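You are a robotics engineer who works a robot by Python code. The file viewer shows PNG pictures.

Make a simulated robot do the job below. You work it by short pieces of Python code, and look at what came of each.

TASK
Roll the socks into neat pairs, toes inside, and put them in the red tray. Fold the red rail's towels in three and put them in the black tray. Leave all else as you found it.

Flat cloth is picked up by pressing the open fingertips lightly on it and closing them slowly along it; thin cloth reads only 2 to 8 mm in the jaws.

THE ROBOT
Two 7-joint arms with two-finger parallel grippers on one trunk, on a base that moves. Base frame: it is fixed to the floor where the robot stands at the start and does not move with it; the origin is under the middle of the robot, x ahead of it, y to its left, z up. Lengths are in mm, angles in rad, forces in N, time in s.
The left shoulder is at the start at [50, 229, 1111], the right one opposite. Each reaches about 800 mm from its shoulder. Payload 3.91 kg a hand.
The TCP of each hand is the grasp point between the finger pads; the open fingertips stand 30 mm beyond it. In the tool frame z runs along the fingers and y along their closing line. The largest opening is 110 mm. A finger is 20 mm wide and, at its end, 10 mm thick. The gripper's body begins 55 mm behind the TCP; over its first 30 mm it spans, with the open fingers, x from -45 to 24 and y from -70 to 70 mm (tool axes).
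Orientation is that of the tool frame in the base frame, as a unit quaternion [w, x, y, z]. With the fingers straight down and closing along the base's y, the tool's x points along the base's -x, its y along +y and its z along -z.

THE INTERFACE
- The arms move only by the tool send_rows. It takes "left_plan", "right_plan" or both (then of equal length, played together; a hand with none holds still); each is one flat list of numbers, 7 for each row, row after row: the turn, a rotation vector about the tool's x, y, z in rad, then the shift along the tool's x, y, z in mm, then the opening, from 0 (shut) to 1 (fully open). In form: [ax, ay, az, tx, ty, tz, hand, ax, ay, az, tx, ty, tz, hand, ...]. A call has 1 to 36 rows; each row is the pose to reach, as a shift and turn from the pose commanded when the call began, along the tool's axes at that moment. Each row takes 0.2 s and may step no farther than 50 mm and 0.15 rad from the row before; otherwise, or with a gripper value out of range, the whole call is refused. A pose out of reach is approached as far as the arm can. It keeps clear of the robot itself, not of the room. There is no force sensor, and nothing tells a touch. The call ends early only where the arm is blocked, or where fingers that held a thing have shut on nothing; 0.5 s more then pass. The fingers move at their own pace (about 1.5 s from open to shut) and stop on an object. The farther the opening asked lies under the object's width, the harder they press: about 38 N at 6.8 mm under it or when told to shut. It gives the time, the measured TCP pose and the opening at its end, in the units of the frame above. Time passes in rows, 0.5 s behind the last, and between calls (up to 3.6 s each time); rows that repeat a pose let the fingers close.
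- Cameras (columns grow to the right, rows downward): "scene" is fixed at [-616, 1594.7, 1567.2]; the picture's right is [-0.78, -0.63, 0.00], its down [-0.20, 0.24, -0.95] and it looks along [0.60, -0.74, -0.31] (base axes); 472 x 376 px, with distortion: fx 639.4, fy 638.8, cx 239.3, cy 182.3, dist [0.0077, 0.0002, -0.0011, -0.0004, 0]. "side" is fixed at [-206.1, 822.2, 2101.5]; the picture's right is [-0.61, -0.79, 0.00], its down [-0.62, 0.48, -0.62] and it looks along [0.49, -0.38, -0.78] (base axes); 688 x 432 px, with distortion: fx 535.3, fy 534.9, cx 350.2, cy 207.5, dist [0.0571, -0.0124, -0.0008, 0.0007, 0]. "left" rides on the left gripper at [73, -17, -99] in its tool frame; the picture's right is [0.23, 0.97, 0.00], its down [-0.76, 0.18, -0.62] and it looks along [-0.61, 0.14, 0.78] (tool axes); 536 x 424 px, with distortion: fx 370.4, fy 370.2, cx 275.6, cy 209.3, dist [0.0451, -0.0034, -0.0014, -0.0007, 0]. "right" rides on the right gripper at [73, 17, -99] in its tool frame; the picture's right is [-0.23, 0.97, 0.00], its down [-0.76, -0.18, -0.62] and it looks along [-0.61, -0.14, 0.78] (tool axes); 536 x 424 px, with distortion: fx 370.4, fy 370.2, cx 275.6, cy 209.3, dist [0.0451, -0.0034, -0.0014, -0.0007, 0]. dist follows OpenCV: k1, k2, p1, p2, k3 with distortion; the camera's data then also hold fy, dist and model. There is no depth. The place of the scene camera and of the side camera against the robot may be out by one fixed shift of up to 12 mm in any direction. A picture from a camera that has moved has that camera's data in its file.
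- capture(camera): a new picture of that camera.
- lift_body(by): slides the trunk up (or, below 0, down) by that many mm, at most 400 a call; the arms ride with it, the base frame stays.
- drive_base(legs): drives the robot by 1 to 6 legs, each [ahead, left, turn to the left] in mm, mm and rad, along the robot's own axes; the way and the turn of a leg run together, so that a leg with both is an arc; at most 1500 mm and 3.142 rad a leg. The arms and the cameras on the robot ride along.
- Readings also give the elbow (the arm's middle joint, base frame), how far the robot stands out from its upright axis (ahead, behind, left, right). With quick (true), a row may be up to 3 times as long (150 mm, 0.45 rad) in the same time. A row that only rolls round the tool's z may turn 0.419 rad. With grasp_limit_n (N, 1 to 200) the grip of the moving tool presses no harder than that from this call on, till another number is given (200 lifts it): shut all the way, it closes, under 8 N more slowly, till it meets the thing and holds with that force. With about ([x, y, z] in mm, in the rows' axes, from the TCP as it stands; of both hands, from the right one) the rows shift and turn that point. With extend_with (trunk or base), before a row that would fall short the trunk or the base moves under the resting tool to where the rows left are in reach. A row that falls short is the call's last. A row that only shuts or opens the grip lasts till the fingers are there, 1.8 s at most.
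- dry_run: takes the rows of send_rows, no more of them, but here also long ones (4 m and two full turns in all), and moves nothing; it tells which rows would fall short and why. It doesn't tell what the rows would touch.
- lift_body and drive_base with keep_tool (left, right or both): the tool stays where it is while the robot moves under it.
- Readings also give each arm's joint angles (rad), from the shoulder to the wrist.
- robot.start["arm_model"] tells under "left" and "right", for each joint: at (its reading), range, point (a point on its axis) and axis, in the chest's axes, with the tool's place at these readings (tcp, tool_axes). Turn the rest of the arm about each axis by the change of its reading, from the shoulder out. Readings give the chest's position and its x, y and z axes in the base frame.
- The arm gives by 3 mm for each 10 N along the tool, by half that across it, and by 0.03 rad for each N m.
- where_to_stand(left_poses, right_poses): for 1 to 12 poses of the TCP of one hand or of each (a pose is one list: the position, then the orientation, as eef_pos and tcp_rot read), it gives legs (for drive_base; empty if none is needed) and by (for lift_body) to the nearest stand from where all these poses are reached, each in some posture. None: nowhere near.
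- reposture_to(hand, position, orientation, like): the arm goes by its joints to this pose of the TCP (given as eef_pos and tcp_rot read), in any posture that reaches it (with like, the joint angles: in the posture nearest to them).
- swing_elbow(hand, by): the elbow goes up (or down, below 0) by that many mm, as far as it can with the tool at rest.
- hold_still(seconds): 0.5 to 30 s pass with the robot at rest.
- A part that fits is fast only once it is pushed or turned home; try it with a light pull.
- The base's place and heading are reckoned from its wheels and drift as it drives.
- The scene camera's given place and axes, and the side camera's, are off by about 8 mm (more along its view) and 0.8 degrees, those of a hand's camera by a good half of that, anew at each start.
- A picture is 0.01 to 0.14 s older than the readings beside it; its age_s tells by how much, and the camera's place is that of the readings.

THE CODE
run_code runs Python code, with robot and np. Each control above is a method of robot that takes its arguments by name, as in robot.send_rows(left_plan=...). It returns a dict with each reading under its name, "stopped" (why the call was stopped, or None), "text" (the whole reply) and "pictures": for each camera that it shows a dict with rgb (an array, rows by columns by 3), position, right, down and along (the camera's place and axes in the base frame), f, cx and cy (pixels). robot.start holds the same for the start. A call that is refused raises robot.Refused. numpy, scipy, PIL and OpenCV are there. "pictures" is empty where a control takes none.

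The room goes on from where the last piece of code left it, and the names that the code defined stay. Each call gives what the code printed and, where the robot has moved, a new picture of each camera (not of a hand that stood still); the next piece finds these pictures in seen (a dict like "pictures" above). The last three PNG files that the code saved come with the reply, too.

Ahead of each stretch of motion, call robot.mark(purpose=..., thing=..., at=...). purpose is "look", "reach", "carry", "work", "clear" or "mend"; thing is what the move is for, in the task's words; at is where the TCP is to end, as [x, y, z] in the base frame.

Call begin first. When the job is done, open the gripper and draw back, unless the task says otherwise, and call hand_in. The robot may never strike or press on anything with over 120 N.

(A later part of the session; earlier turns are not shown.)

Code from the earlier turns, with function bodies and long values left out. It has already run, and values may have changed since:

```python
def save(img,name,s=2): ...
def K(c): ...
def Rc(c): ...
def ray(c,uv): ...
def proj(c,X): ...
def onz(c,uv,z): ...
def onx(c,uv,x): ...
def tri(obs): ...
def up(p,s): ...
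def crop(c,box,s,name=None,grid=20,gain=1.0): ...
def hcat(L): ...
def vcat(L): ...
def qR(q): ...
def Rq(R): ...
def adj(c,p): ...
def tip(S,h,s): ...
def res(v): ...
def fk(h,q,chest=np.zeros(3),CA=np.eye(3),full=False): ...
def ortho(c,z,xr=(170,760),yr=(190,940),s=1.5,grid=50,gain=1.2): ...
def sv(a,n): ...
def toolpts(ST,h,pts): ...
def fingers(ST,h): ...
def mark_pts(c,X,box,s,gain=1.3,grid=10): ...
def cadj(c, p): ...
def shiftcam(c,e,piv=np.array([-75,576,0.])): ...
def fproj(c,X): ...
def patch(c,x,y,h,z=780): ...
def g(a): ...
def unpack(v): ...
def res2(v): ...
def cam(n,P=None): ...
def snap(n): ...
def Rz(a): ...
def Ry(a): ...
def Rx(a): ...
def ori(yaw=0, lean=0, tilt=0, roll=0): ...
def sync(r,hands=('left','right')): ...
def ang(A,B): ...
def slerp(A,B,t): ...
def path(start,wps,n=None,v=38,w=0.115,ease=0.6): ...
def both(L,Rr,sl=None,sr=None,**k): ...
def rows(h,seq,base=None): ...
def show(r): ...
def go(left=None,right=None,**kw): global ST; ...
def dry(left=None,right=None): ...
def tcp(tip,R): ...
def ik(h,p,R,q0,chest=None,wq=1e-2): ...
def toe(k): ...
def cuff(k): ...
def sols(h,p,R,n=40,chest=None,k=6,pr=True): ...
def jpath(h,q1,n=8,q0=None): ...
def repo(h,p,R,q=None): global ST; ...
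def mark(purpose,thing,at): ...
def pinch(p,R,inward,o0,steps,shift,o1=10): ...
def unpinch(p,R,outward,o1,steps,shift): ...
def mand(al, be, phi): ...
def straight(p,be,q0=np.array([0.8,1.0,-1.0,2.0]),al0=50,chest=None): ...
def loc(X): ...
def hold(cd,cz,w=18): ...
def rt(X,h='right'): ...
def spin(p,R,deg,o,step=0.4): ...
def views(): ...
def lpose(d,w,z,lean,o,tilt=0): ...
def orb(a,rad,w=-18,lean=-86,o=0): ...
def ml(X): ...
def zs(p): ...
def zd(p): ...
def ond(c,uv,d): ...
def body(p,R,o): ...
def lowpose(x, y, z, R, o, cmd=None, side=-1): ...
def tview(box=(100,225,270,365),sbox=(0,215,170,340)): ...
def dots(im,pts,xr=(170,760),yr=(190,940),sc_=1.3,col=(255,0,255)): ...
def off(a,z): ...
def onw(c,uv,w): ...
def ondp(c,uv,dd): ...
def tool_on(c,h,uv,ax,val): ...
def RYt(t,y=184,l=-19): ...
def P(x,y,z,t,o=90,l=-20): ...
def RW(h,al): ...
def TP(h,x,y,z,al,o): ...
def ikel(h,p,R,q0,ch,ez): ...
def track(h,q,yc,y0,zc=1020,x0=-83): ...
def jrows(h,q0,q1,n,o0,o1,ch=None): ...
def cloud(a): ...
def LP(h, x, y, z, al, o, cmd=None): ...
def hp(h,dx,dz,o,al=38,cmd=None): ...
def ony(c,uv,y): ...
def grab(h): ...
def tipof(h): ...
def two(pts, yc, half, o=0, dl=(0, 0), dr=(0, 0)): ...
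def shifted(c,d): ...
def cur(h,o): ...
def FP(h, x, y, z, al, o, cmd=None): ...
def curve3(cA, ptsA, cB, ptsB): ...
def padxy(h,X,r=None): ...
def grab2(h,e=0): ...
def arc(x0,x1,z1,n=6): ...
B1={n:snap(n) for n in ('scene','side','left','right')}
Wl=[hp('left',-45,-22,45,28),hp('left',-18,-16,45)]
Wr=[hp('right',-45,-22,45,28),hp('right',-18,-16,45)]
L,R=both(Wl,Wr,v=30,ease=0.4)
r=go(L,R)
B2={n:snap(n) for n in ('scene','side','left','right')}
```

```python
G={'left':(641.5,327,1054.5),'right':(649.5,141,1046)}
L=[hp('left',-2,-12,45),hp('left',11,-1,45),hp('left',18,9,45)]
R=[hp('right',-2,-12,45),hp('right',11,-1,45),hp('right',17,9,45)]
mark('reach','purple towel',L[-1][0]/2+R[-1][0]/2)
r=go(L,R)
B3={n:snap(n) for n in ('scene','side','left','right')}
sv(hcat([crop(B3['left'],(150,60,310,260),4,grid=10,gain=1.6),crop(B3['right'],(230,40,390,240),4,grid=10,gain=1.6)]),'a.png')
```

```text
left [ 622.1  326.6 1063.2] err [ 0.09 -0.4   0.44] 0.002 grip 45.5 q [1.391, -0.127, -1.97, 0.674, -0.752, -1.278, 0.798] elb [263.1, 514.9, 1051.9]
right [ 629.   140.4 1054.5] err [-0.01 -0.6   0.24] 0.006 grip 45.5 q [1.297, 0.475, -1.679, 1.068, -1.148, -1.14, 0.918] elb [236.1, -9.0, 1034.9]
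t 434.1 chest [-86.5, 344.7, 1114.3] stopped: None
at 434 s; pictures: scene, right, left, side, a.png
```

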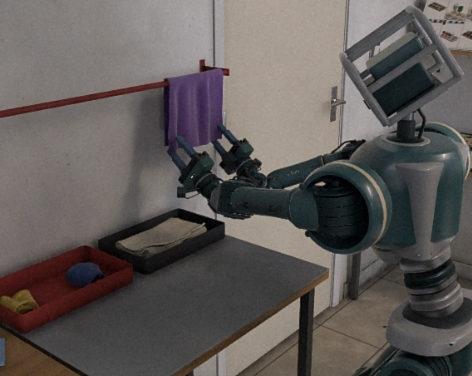

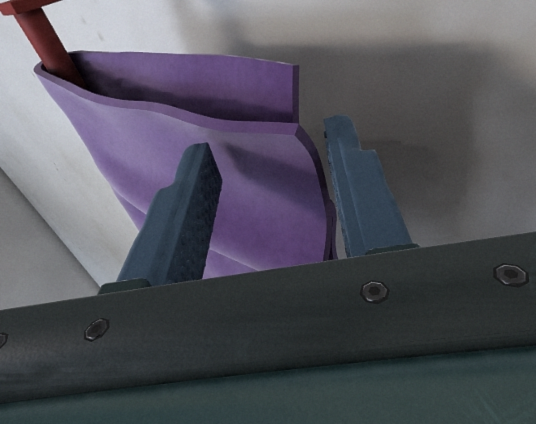

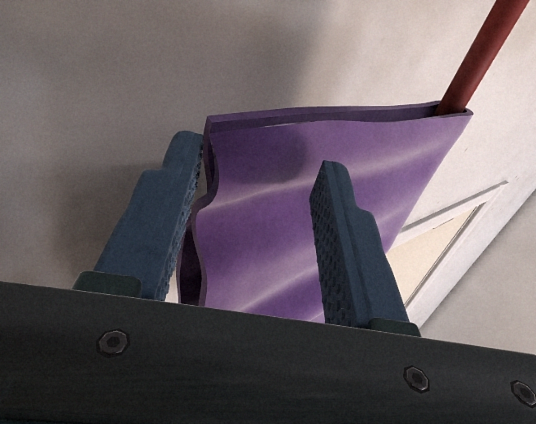

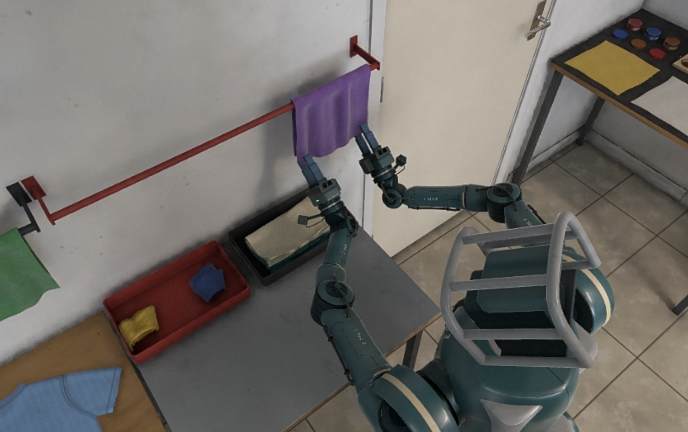

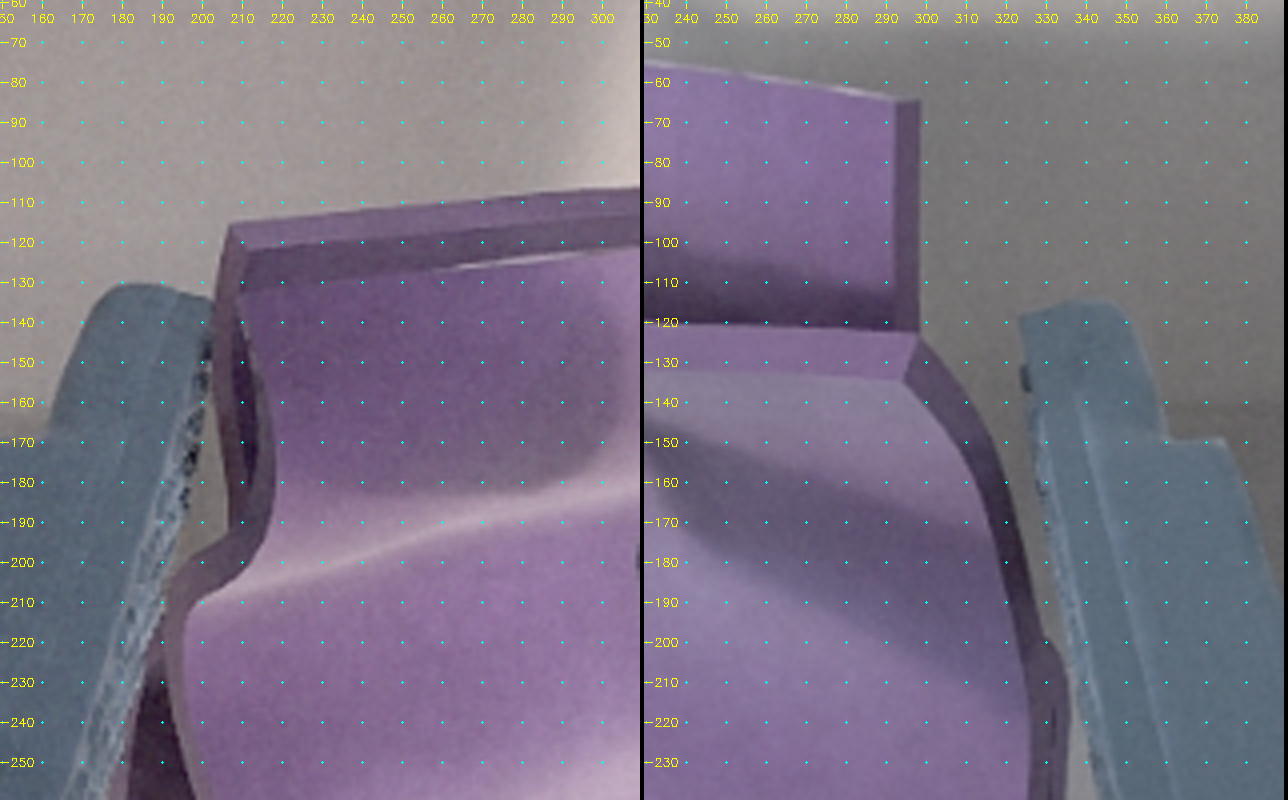

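```python
def grab3(h,dx=0): return [hp(h,15+dx,11,45),hp(h,7+dx,17,37),hp(h,-1+dx,23,26),hp(h,-8+dx,28,14),hp(h,-11+dx,29,3,cmd=0),hp(h,-11+dx,29,3,cmd=0),hp(h,-11+dx,29,3,cmd=0)]
L,R=grab3('left',1),grab3('right',0)
mark('work','purple towel',L[-1][0]/2+R[-1][0]/2)
r=go(L,R,grasp_limit_n=20)
S={n:snap(n) for n in ('scene','side','left','right')}
sv(hcat([crop(S['left'],(150,40,390,280),3,grid=20,gain=1.6),crop(S['right'],(150,0,390,240),3,grid=20,gain=1.6)]),'a.png')
```

```text
left [ 607.4  326.3 1066.6] err [ 0.46 -0.7   0.39] 0.006 grip 6.3 q [1.41, -0.073, -1.953, 0.815, -0.747, -1.337, 0.737] elb [267.1, 532.0, 1058.0]
right [ 613.8  140.9 1058. ] err [-0.14 -0.1   0.29] 0.004 grip 5.6 q [1.29, 0.522, -1.667, 1.169, -1.14, -1.166, 0.866] elb [230.0, -22.0, 1034.8]
t 436.0 chest [-86.5, 344.7, 1114.3] stopped: None
at 436 s; pictures: scene, right, left, side, a.png
```

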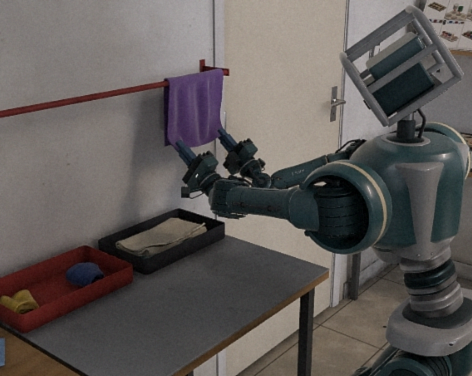

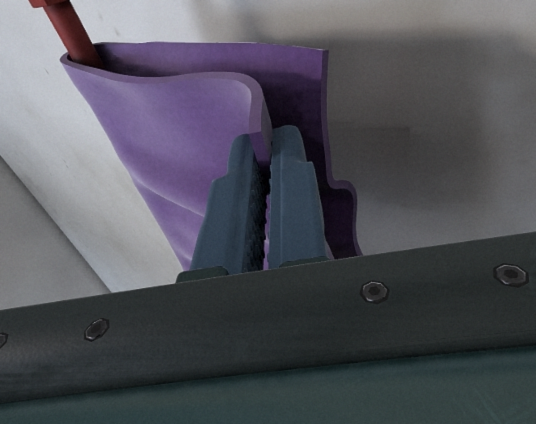

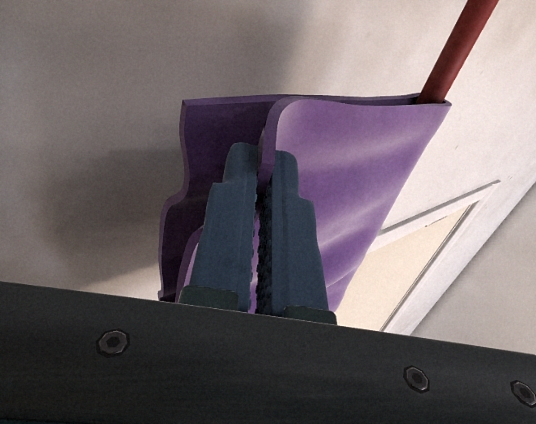

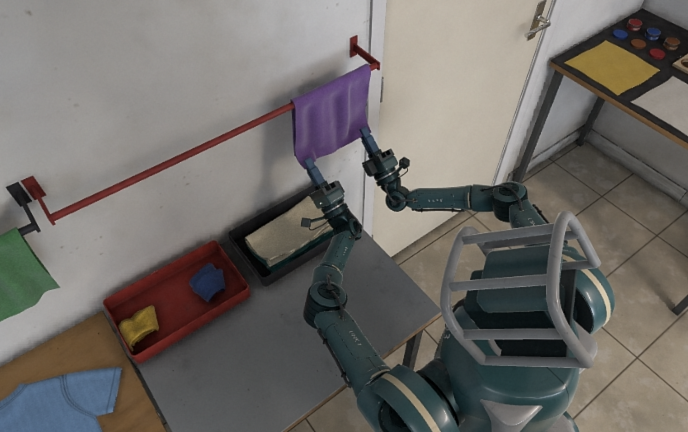

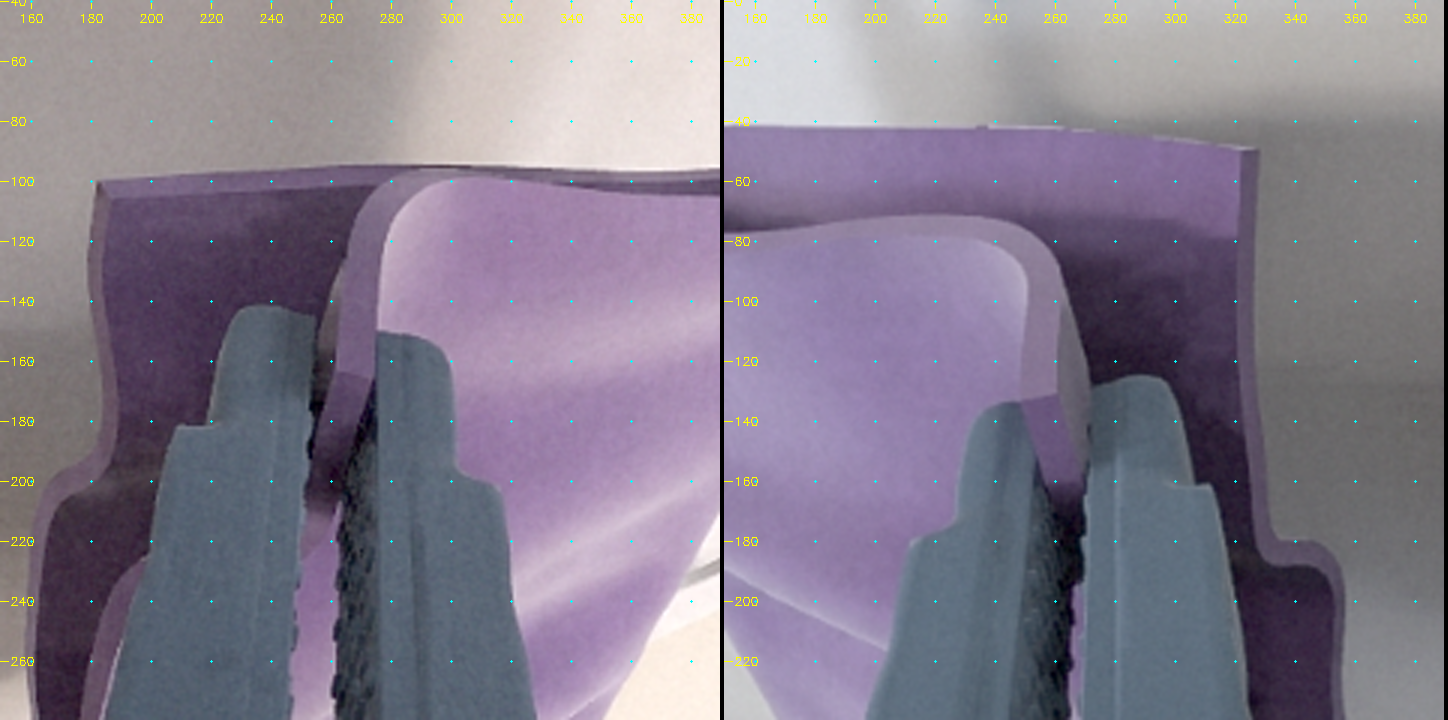

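```python
pts=[(603,1106,30),(520,1175,12),(425,1265,-6),(345,1338,-20)]
Wl=[TP('left',x,327+4*(i+1)/4,z+(4 if i<2 else 1.5),a,0) for i,(x,z,a) in enumerate(pts)]
Wr=[TP('right',x+(4 if i==0 else 0),141-4*(i+1)/4,z-(3 if i==0 else 0),a,0) for i,(x,z,a) in enumerate(pts)]
L,R=both(Wl,Wr,v=32); print(len(L)); d=dry(L,R)
if 'every row' in d['text']:
    mark('carry','purple towel',L[-1][0]/2+R[-1][0]/2)
    r=go(L,R)
```

```text
15
every row is in reach
left [ 316.   331.  1350.2] err [-0.81  0.    0.44] 0.002 grip 3.1 q [2.342, 0.202, -1.269, 1.738, 1.155, -1.829, -0.154] elb [180.0, 617.0, 1332.0]
right [ 315.9  137.  1348. ] err [-0.91 -0.   -0.26] 0.005 grip 3.1 q [2.306, 0.913, -1.204, 2.065, 1.306, -1.676, -0.49] elb [109.0, -119.1, 1255.9]
t 439.9 chest [-86.5, 344.6, 1113.7] stopped: None
at 440 s; pictures: scene, right, left, side
```

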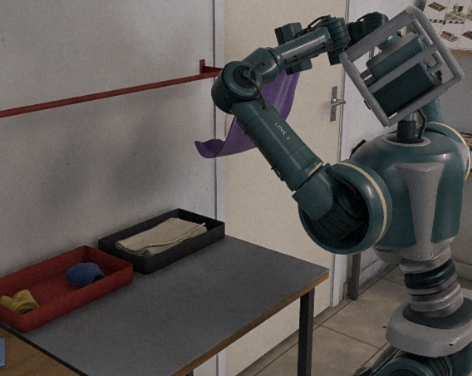

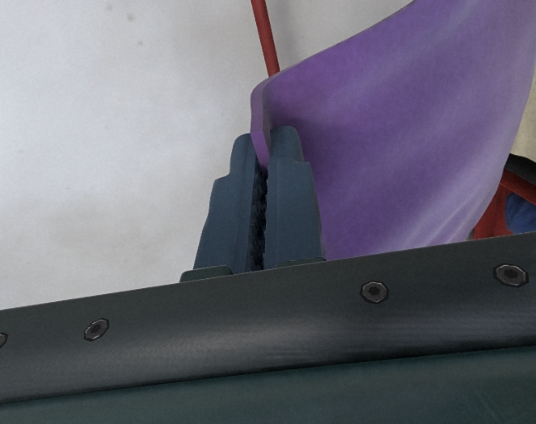

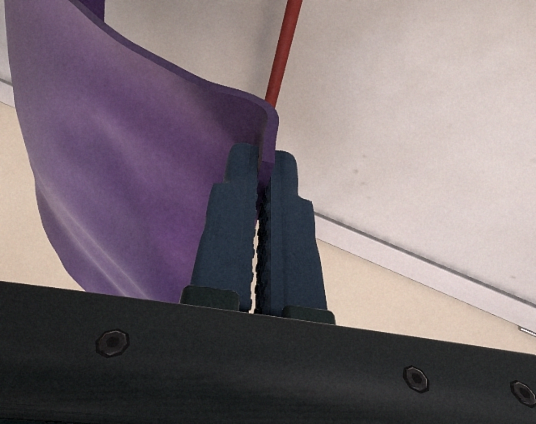

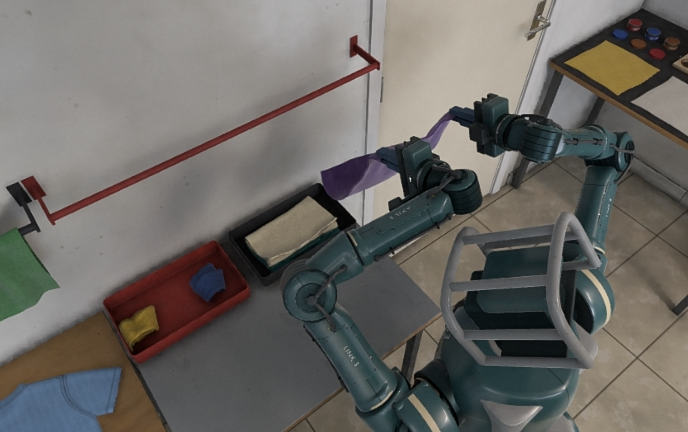

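```python
Wl,Wr=two([(452,1282,-34),(514,1208,-45)],[335,390],97)
L1,R1=both(Wl,Wr,v=24); print(len(L1)); d=dry(L1,R1)
if 'every row' in d['text']:
    mark('carry','purple towel',L1[-1][0]/2+R1[-1][0]/2)
    r=go(L1,R1)
```

```text
13
every row is in reach
left [ 493.   486.9 1229.3] err [ 0.21 -0.1   0.09] 0.002 grip 3.1 q [2.011, 0.541, -1.389, 1.492, 1.278, -1.55, -0.642] elb [212.0, 716.1, 1235.2]
right [ 492.6  292.8 1229.3] err [-0.19 -0.2   0.09] 0.004 grip 3.1 q [2.035, 0.297, -1.422, 1.36, 1.262, -1.552, -0.531] elb [231.8, 43.0, 1253.1]
t 446.8 chest [-86.7, 344.5, 1114.5] stopped: None
at 447 s; pictures: scene, right, left, side
```

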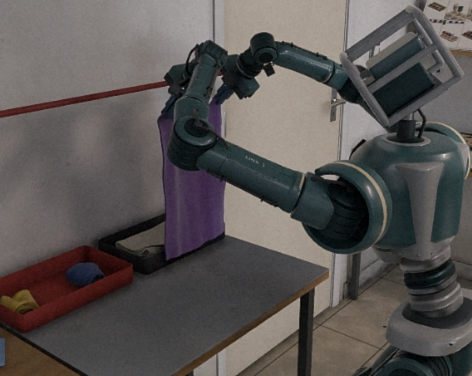

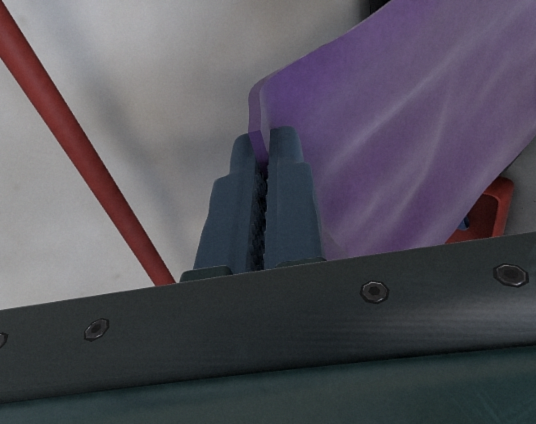

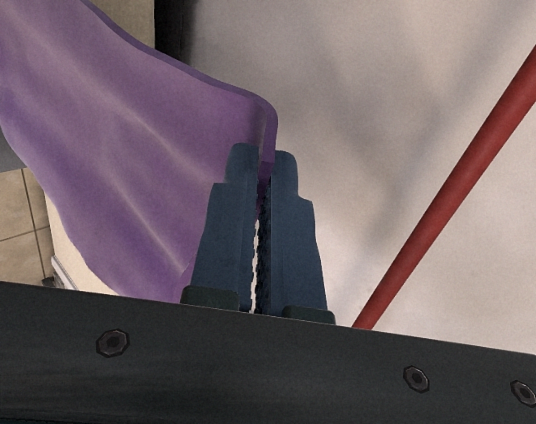

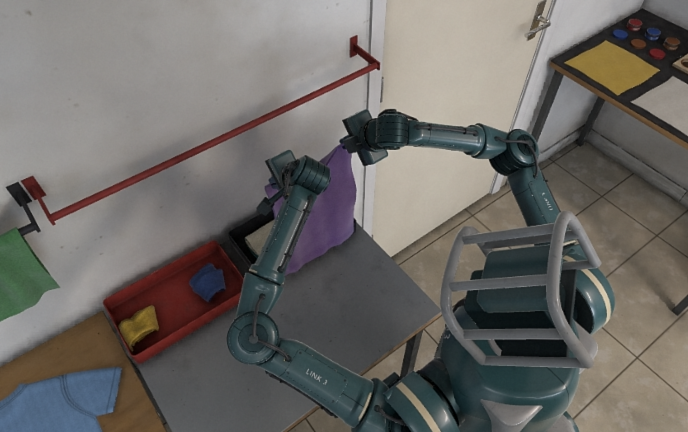

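```python
S={n:snap(n) for n in ('scene','side','left','right')}
sv(hcat([crop(S['left'],(170,80,360,280),3,grid=20,gain=1.5),crop(S['right'],(170,40,360,240),3,grid=20,gain=1.5)]),'c.png')
sv(hcat([crop(S['scene'],(150,210,250,280),6,grid=10,gain=1.5),crop(S['side'],(265,225,365,295),6,grid=10,gain=1.4)]),'a.png')
```

```text
at 450 s; pictures: c.png, a.png
```

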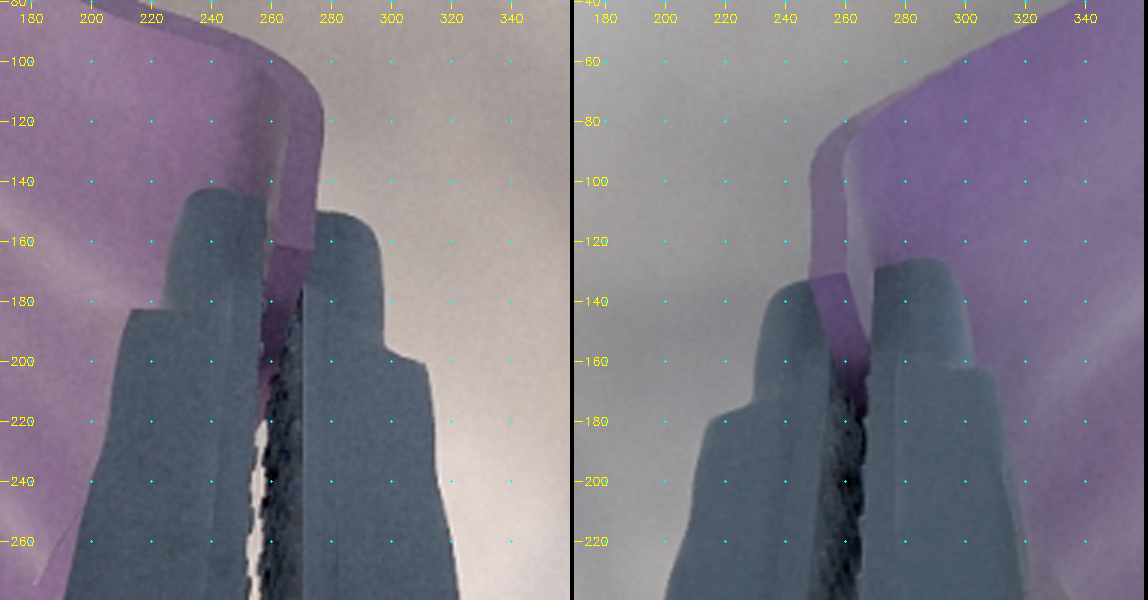

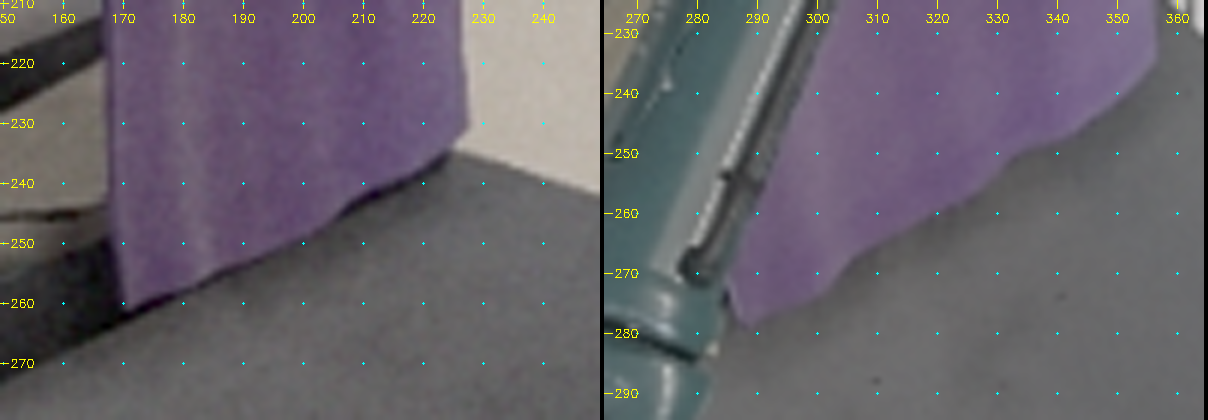

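```python
print('LL',tri([(S['scene'],(170.5,261.3)),(S['side'],(288,278.7))]))
print('LR',tri([(S['scene'],(227.5,231)),(S['side'],(356.5,234))]))
```

```text
LL (array([508.46, 497.47, 801.48]), [array([-0.1, -0. ]), array([0.1, 0. ])])
LR (array([511.2 , 254.86, 809.1 ]), [array([0.2, 0. ]), array([-0.2, -0.1])])
at 450 s; pictures: none, as the robot has not moved
```

```python
Wl,Wr=two([(511,1190,-46),(476,1169,-50),(410,1101,-62),(338,1025,-76),(280,958,-87),(248,906,-90)],391,97,dl=(0,6))
L,R=both(Wl,Wr,v=30); print(len(L)); d=dry(L,R)
if 'every row' in d['text']:
    mark('work','purple towel',L[-1][0]/2+R[-1][0]/2)
    r=go(L,R)
    S={n:snap(n) for n in ('scene','side','left','right')}
    sv(hcat([ortho(S['side'],779,(170,600),(220,580),2,gain=1.4),ortho(S['scene'],779,(170,600),(220,580),2,gain=1.5)]),'a.png')
    sv(hcat([ortho(S['left'],784,(170,600),(220,580),2,gain=1.4),ortho(S['right'],781.5,(170,600),(220,580),2,gain=1.4)]),'b.png')
```

```text
14
every row is in reach
left [247.8 487.8 942.2] err [-0.2 -0.2  0.2] 0.003 grip 3.1 q [1.606, 0.81, -1.538, 2.26, 1.625, -1.599, -0.113] elb [193.1, 784.0, 1122.0]
right [248.2 293.6 935.8] err [ 0.2 -0.4 -0.2] 0.005 grip 3.1 q [1.6, 0.469, -1.557, 2.107, 1.611, -1.58, 0.065] elb [248.0, -6.9, 1122.0]
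t 452.9 chest [-86.5, 344.4, 1113.5] stopped: None
at 453 s; pictures: scene, right, left, side, a.png, b.png
```

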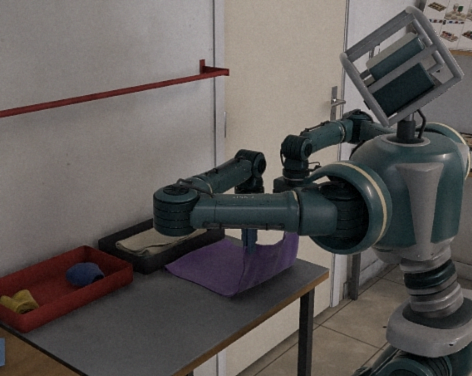

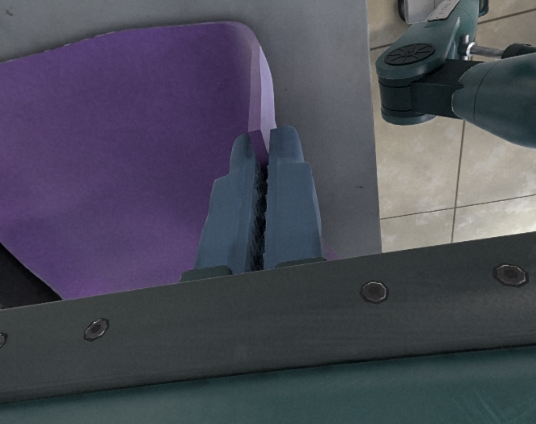

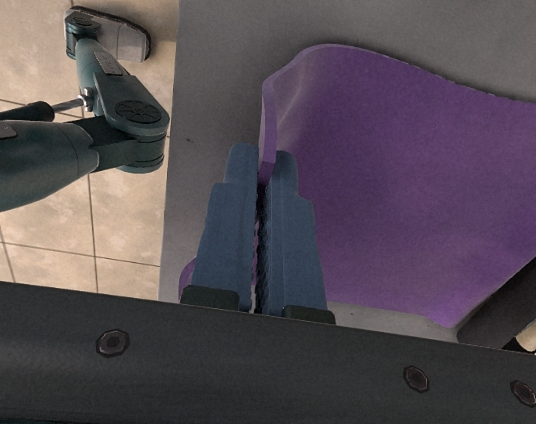

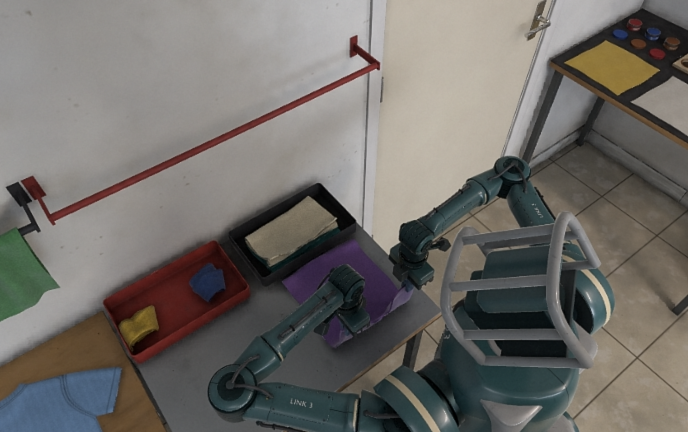

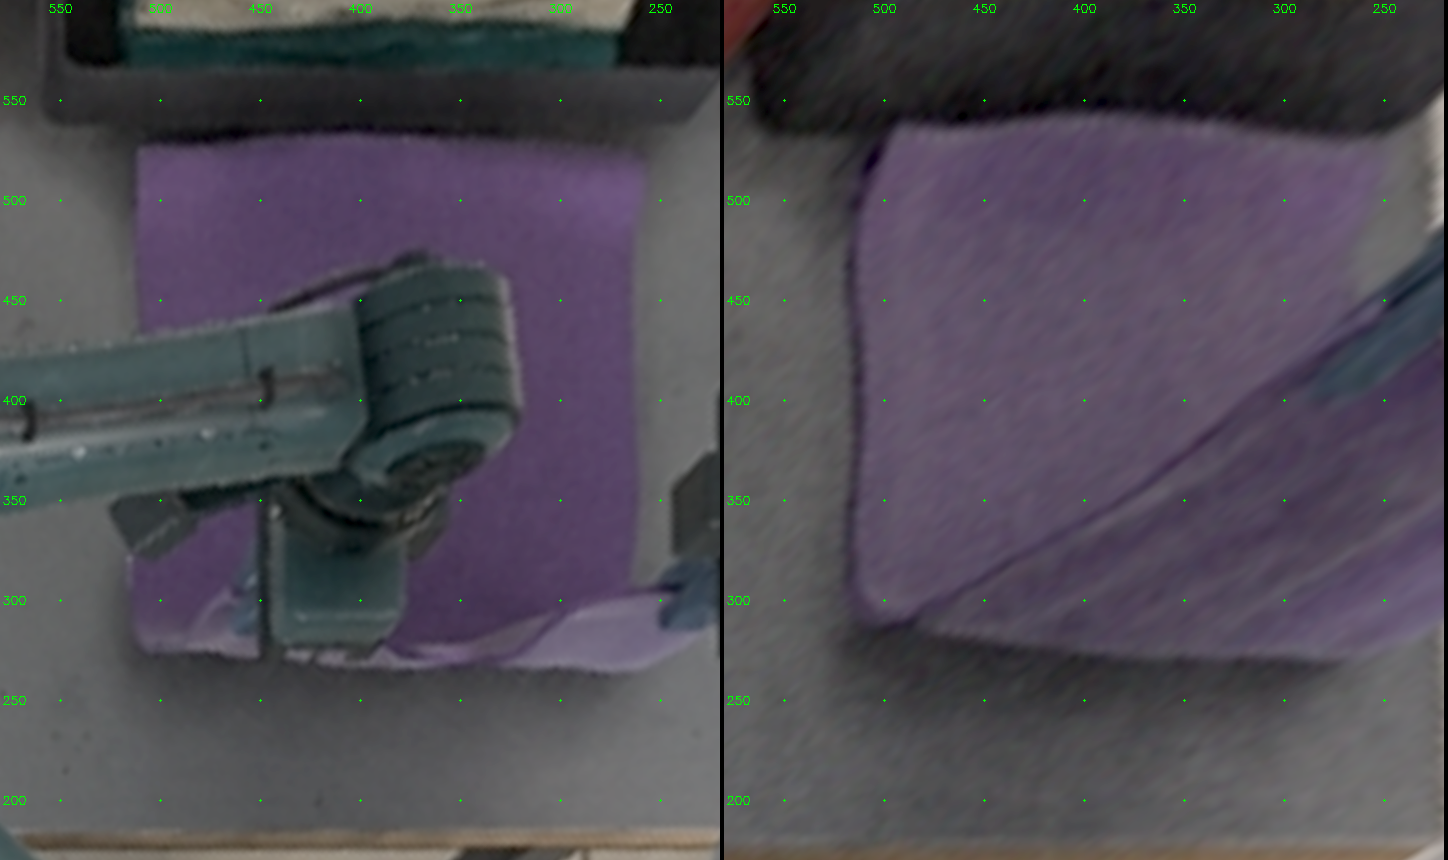

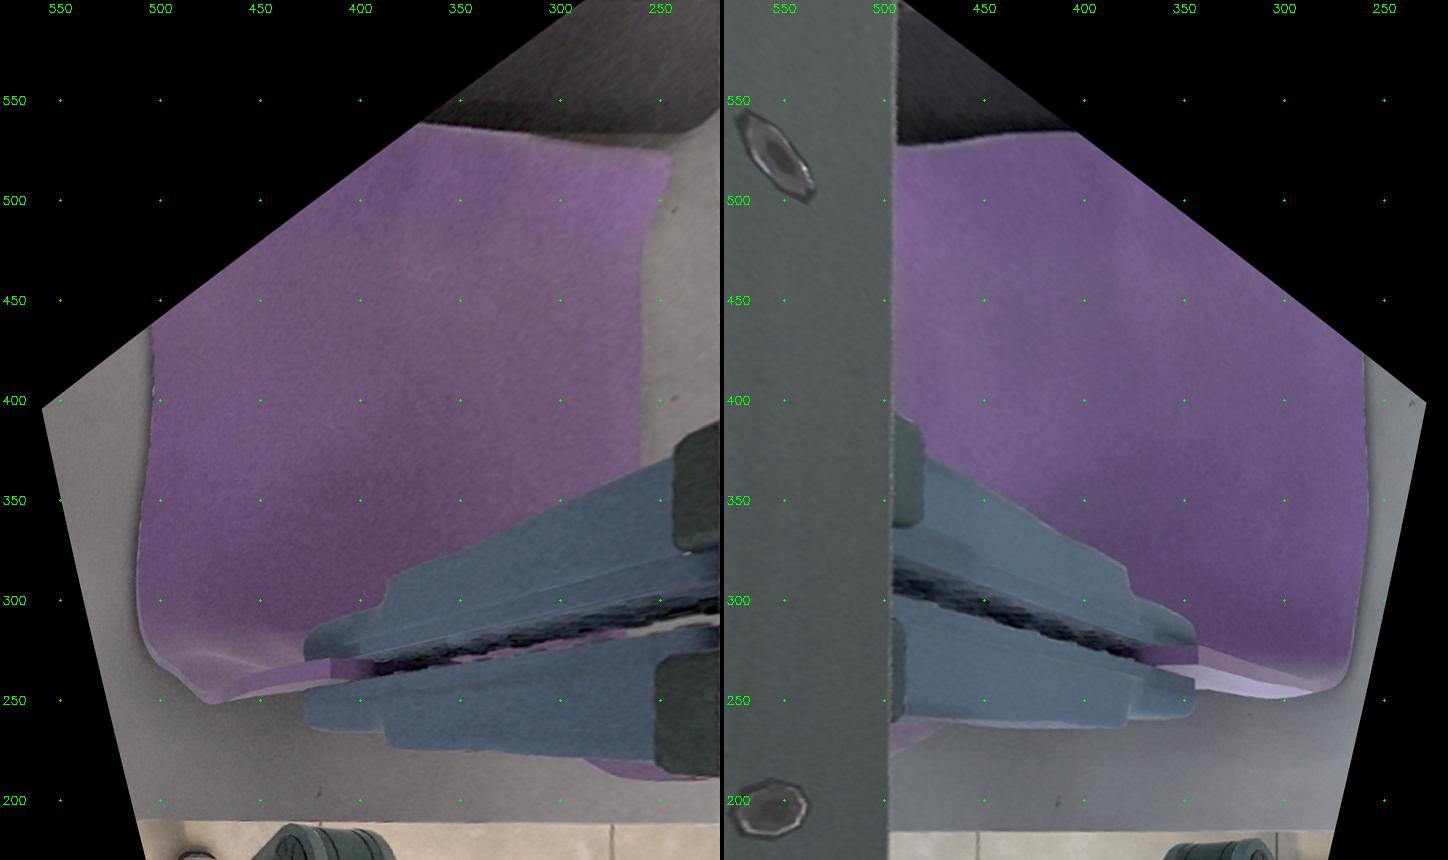

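```python
sv(crop(S['scene'],(155,228,245,298),11,grid=10,gain=2.0),'a.png')
sv(hcat([crop(S['left'],(400,240,536,350),5,grid=10,gain=1.8),crop(S['side'],(272,228,372,298),7,grid=10,gain=1.8)]),'b.png')
```

```text
at 453 s; pictures: a.png, b.png
```

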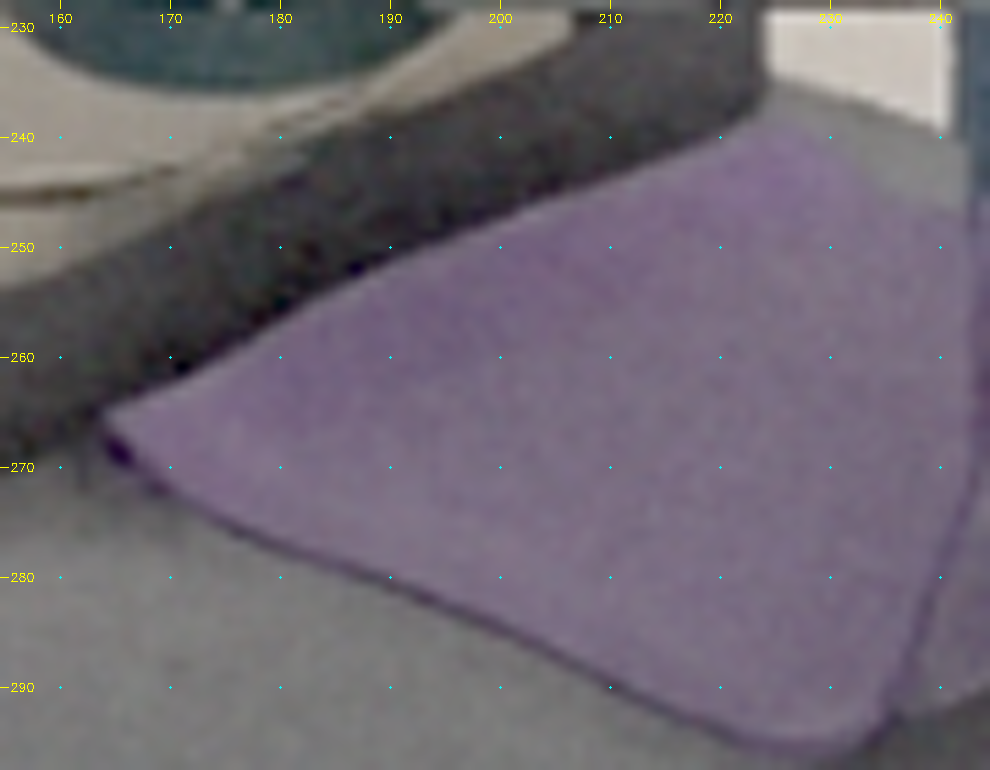

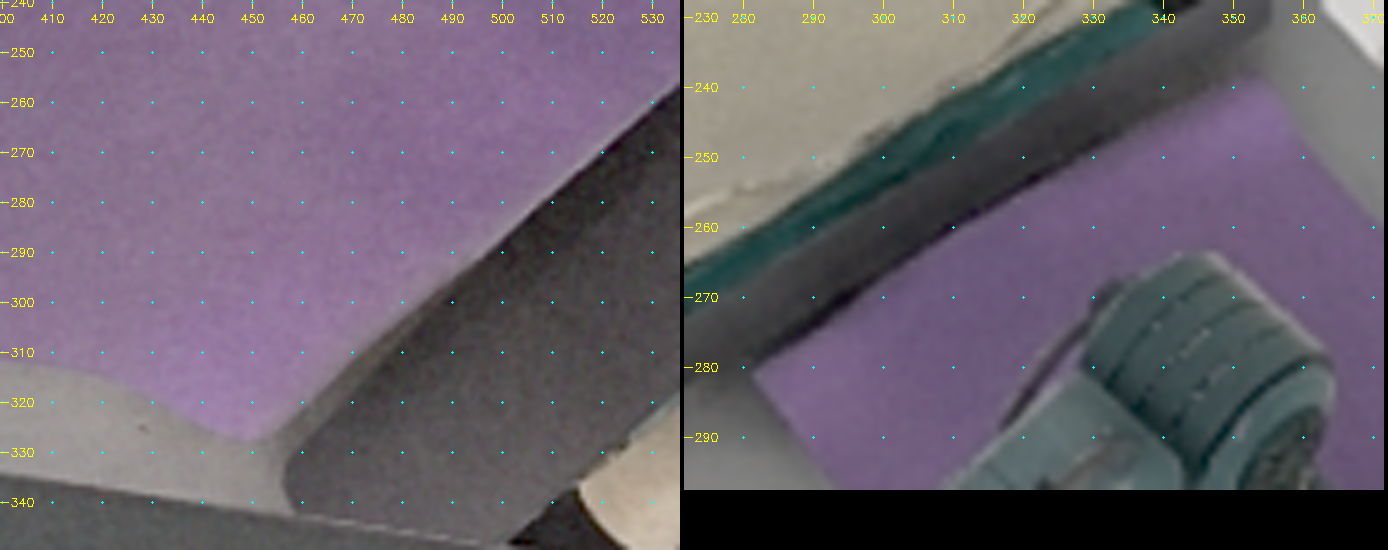

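```python
Wl,Wr=two([(250,965,-89),(257,1016,-86)],391,97,dl=(0,6))
L,R=both(Wl,Wr,v=26); print(len(L)); d=dry(L,R)
if 'every row' in d['text']:
    mark('mend','purple towel',L[-1][0]/2+R[-1][0]/2)
    r=go(L,R)
    S={n:snap(n) for n in ('scene','side','left','right')}
    sv(hcat([ortho(S['side'],779,(170,600),(220,580),2,gain=1.4),ortho(S['scene'],779,(170,600),(220,580),2,gain=1.5)]),'a.png')
    sv(crop(S['scene'],(155,228,245,298),9,grid=10,gain=2.0),'b.png')
```

```text
5
every row is in reach
left [ 255.   487.5 1052.5] err [ 0.09 -0.5   0.57] 0.006 grip 3.1 q [1.806, 0.773, -1.354, 2.176, 1.868, -1.775, -0.12] elb [193.1, 775.1, 1172.9]
right [ 254.8  293.5 1046.7] err [-0.11 -0.5   0.77] 0.002 grip 3.1 q [1.792, 0.447, -1.372, 2.042, 1.815, -1.742, 0.054] elb [243.0, -1.9, 1180.9]
t 454.9 chest [-86.5, 344.5, 1113.5] stopped: None
at 455 s; pictures: scene, right, left, side, a.png, b.png
```

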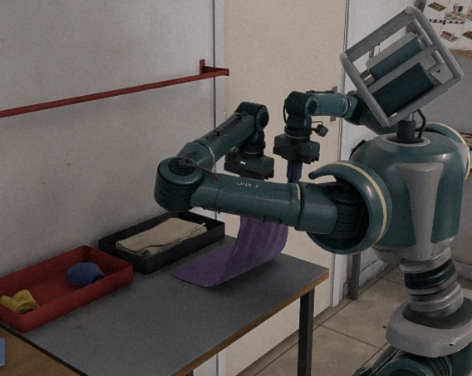

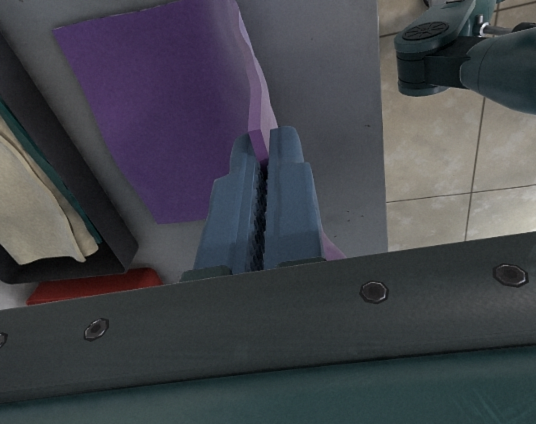

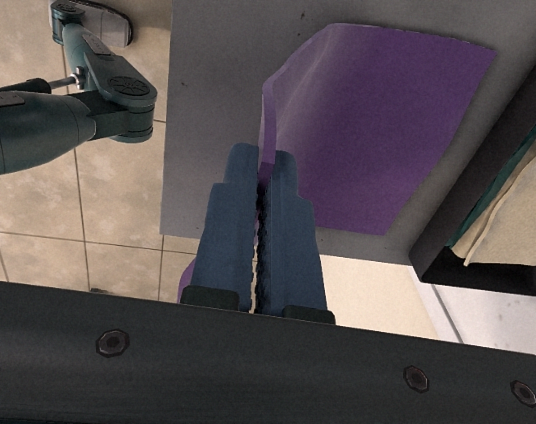

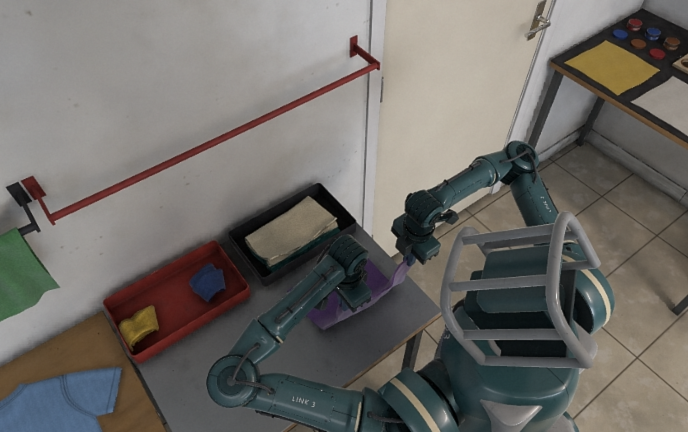

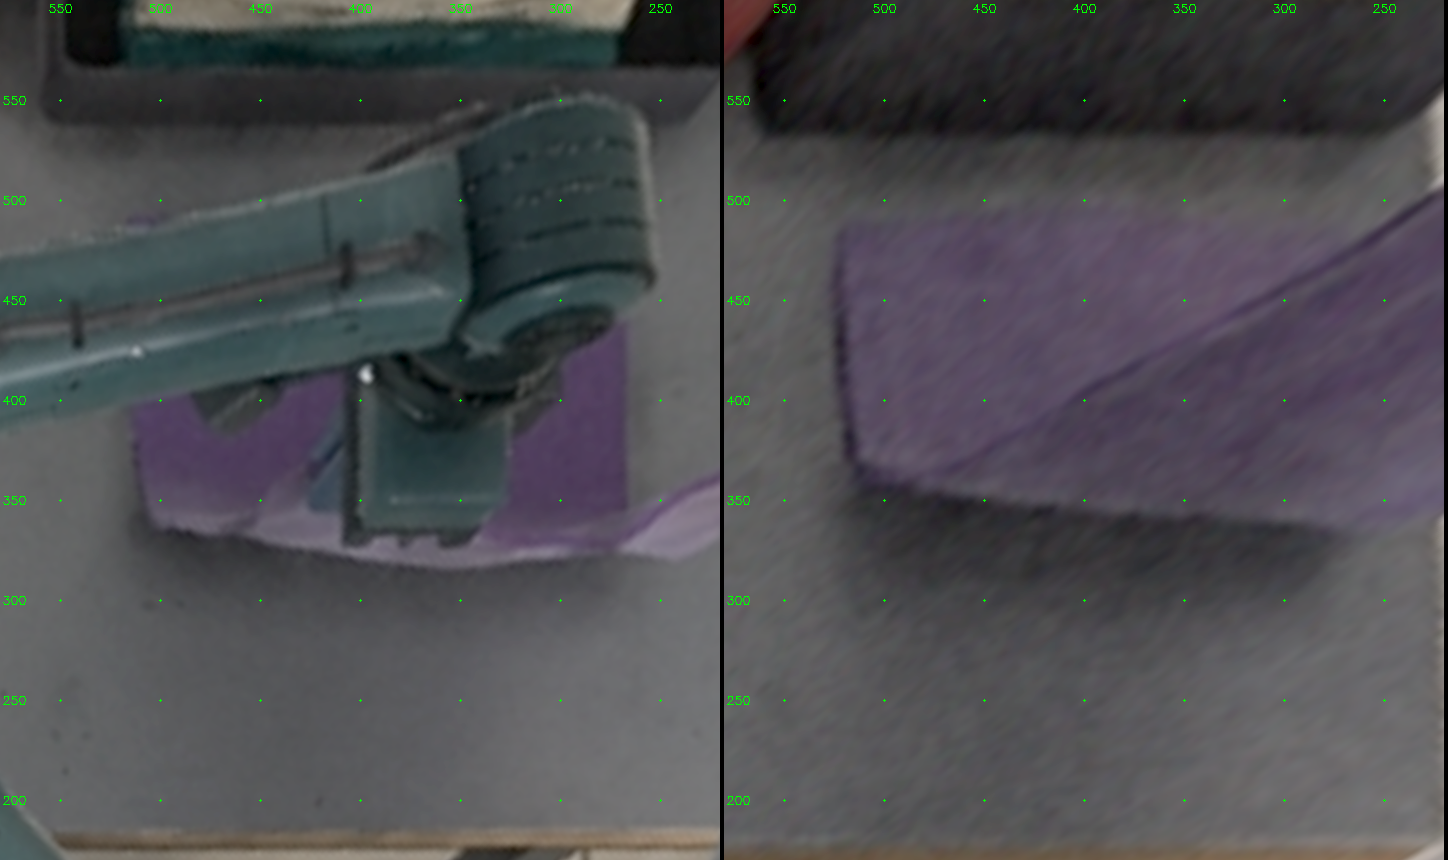

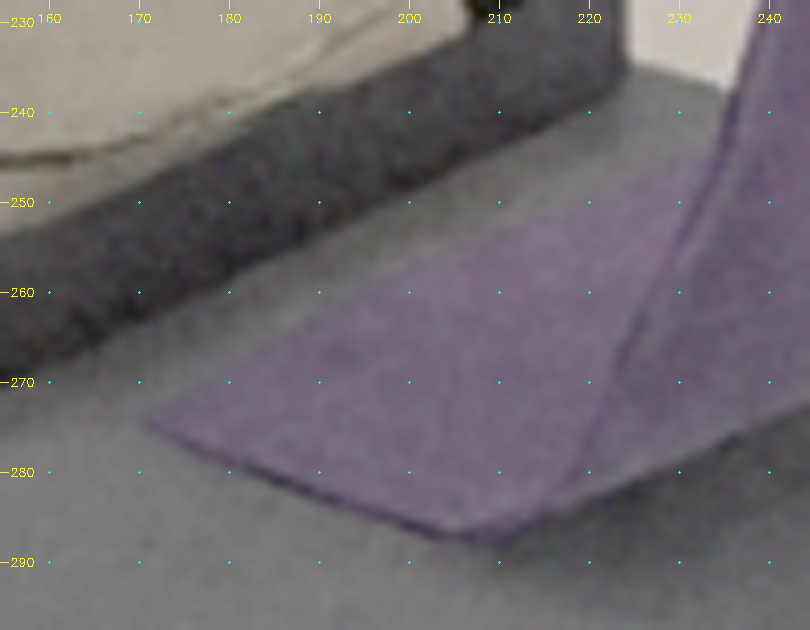

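```python
Wl=[TP('left',x,488.5,z,a,0) for x,z,a in [(243,960,-89),(229,909,-90),(249,876,-95),(291,831,-101),(316,796,-106)]]
Wr=[TP('right',x,294,z,a,0) for x,z,a in [(241,954,-89),(225,902,-90),(244,870,-95),(286,827,-101),(310,794,-106)]]
L,R=both(Wl,Wr,v=24); print(len(L)); d=dry(L,R)
if 'every row' in d['text']:
    mark('work','purple towel',L[-1][0]/2+R[-1][0]/2)
    r=go(L,R)
    S={n:snap(n) for n in ('scene','side','left','right')}
    sv(hcat([ortho(S['side'],783,(170,600),(220,580),2,gain=1.4),ortho(S['scene'],783,(170,600),(220,580),2,gain=1.5)]),'a.png')
```

```text
12
every row is in reach
left [324.4 488.4 824. ] err [ 0.13 -0.1  -0.84] 0.003 grip 3.1 q [1.374, 0.632, -1.649, 1.689, 1.634, -1.532, -0.518] elb [220.9, 739.9, 1061.8]
right [317.9 293.3 823. ] err [-0.37 -0.7   0.16] 0.005 grip 3.1 q [1.374, 0.374, -1.656, 1.581, 1.646, -1.511, -0.374] elb [252.9, 20.9, 1055.1]
t 458.5 chest [-86.7, 344.4, 1115.2] stopped: None
at 458 s; pictures: scene, right, left, side, a.png
```

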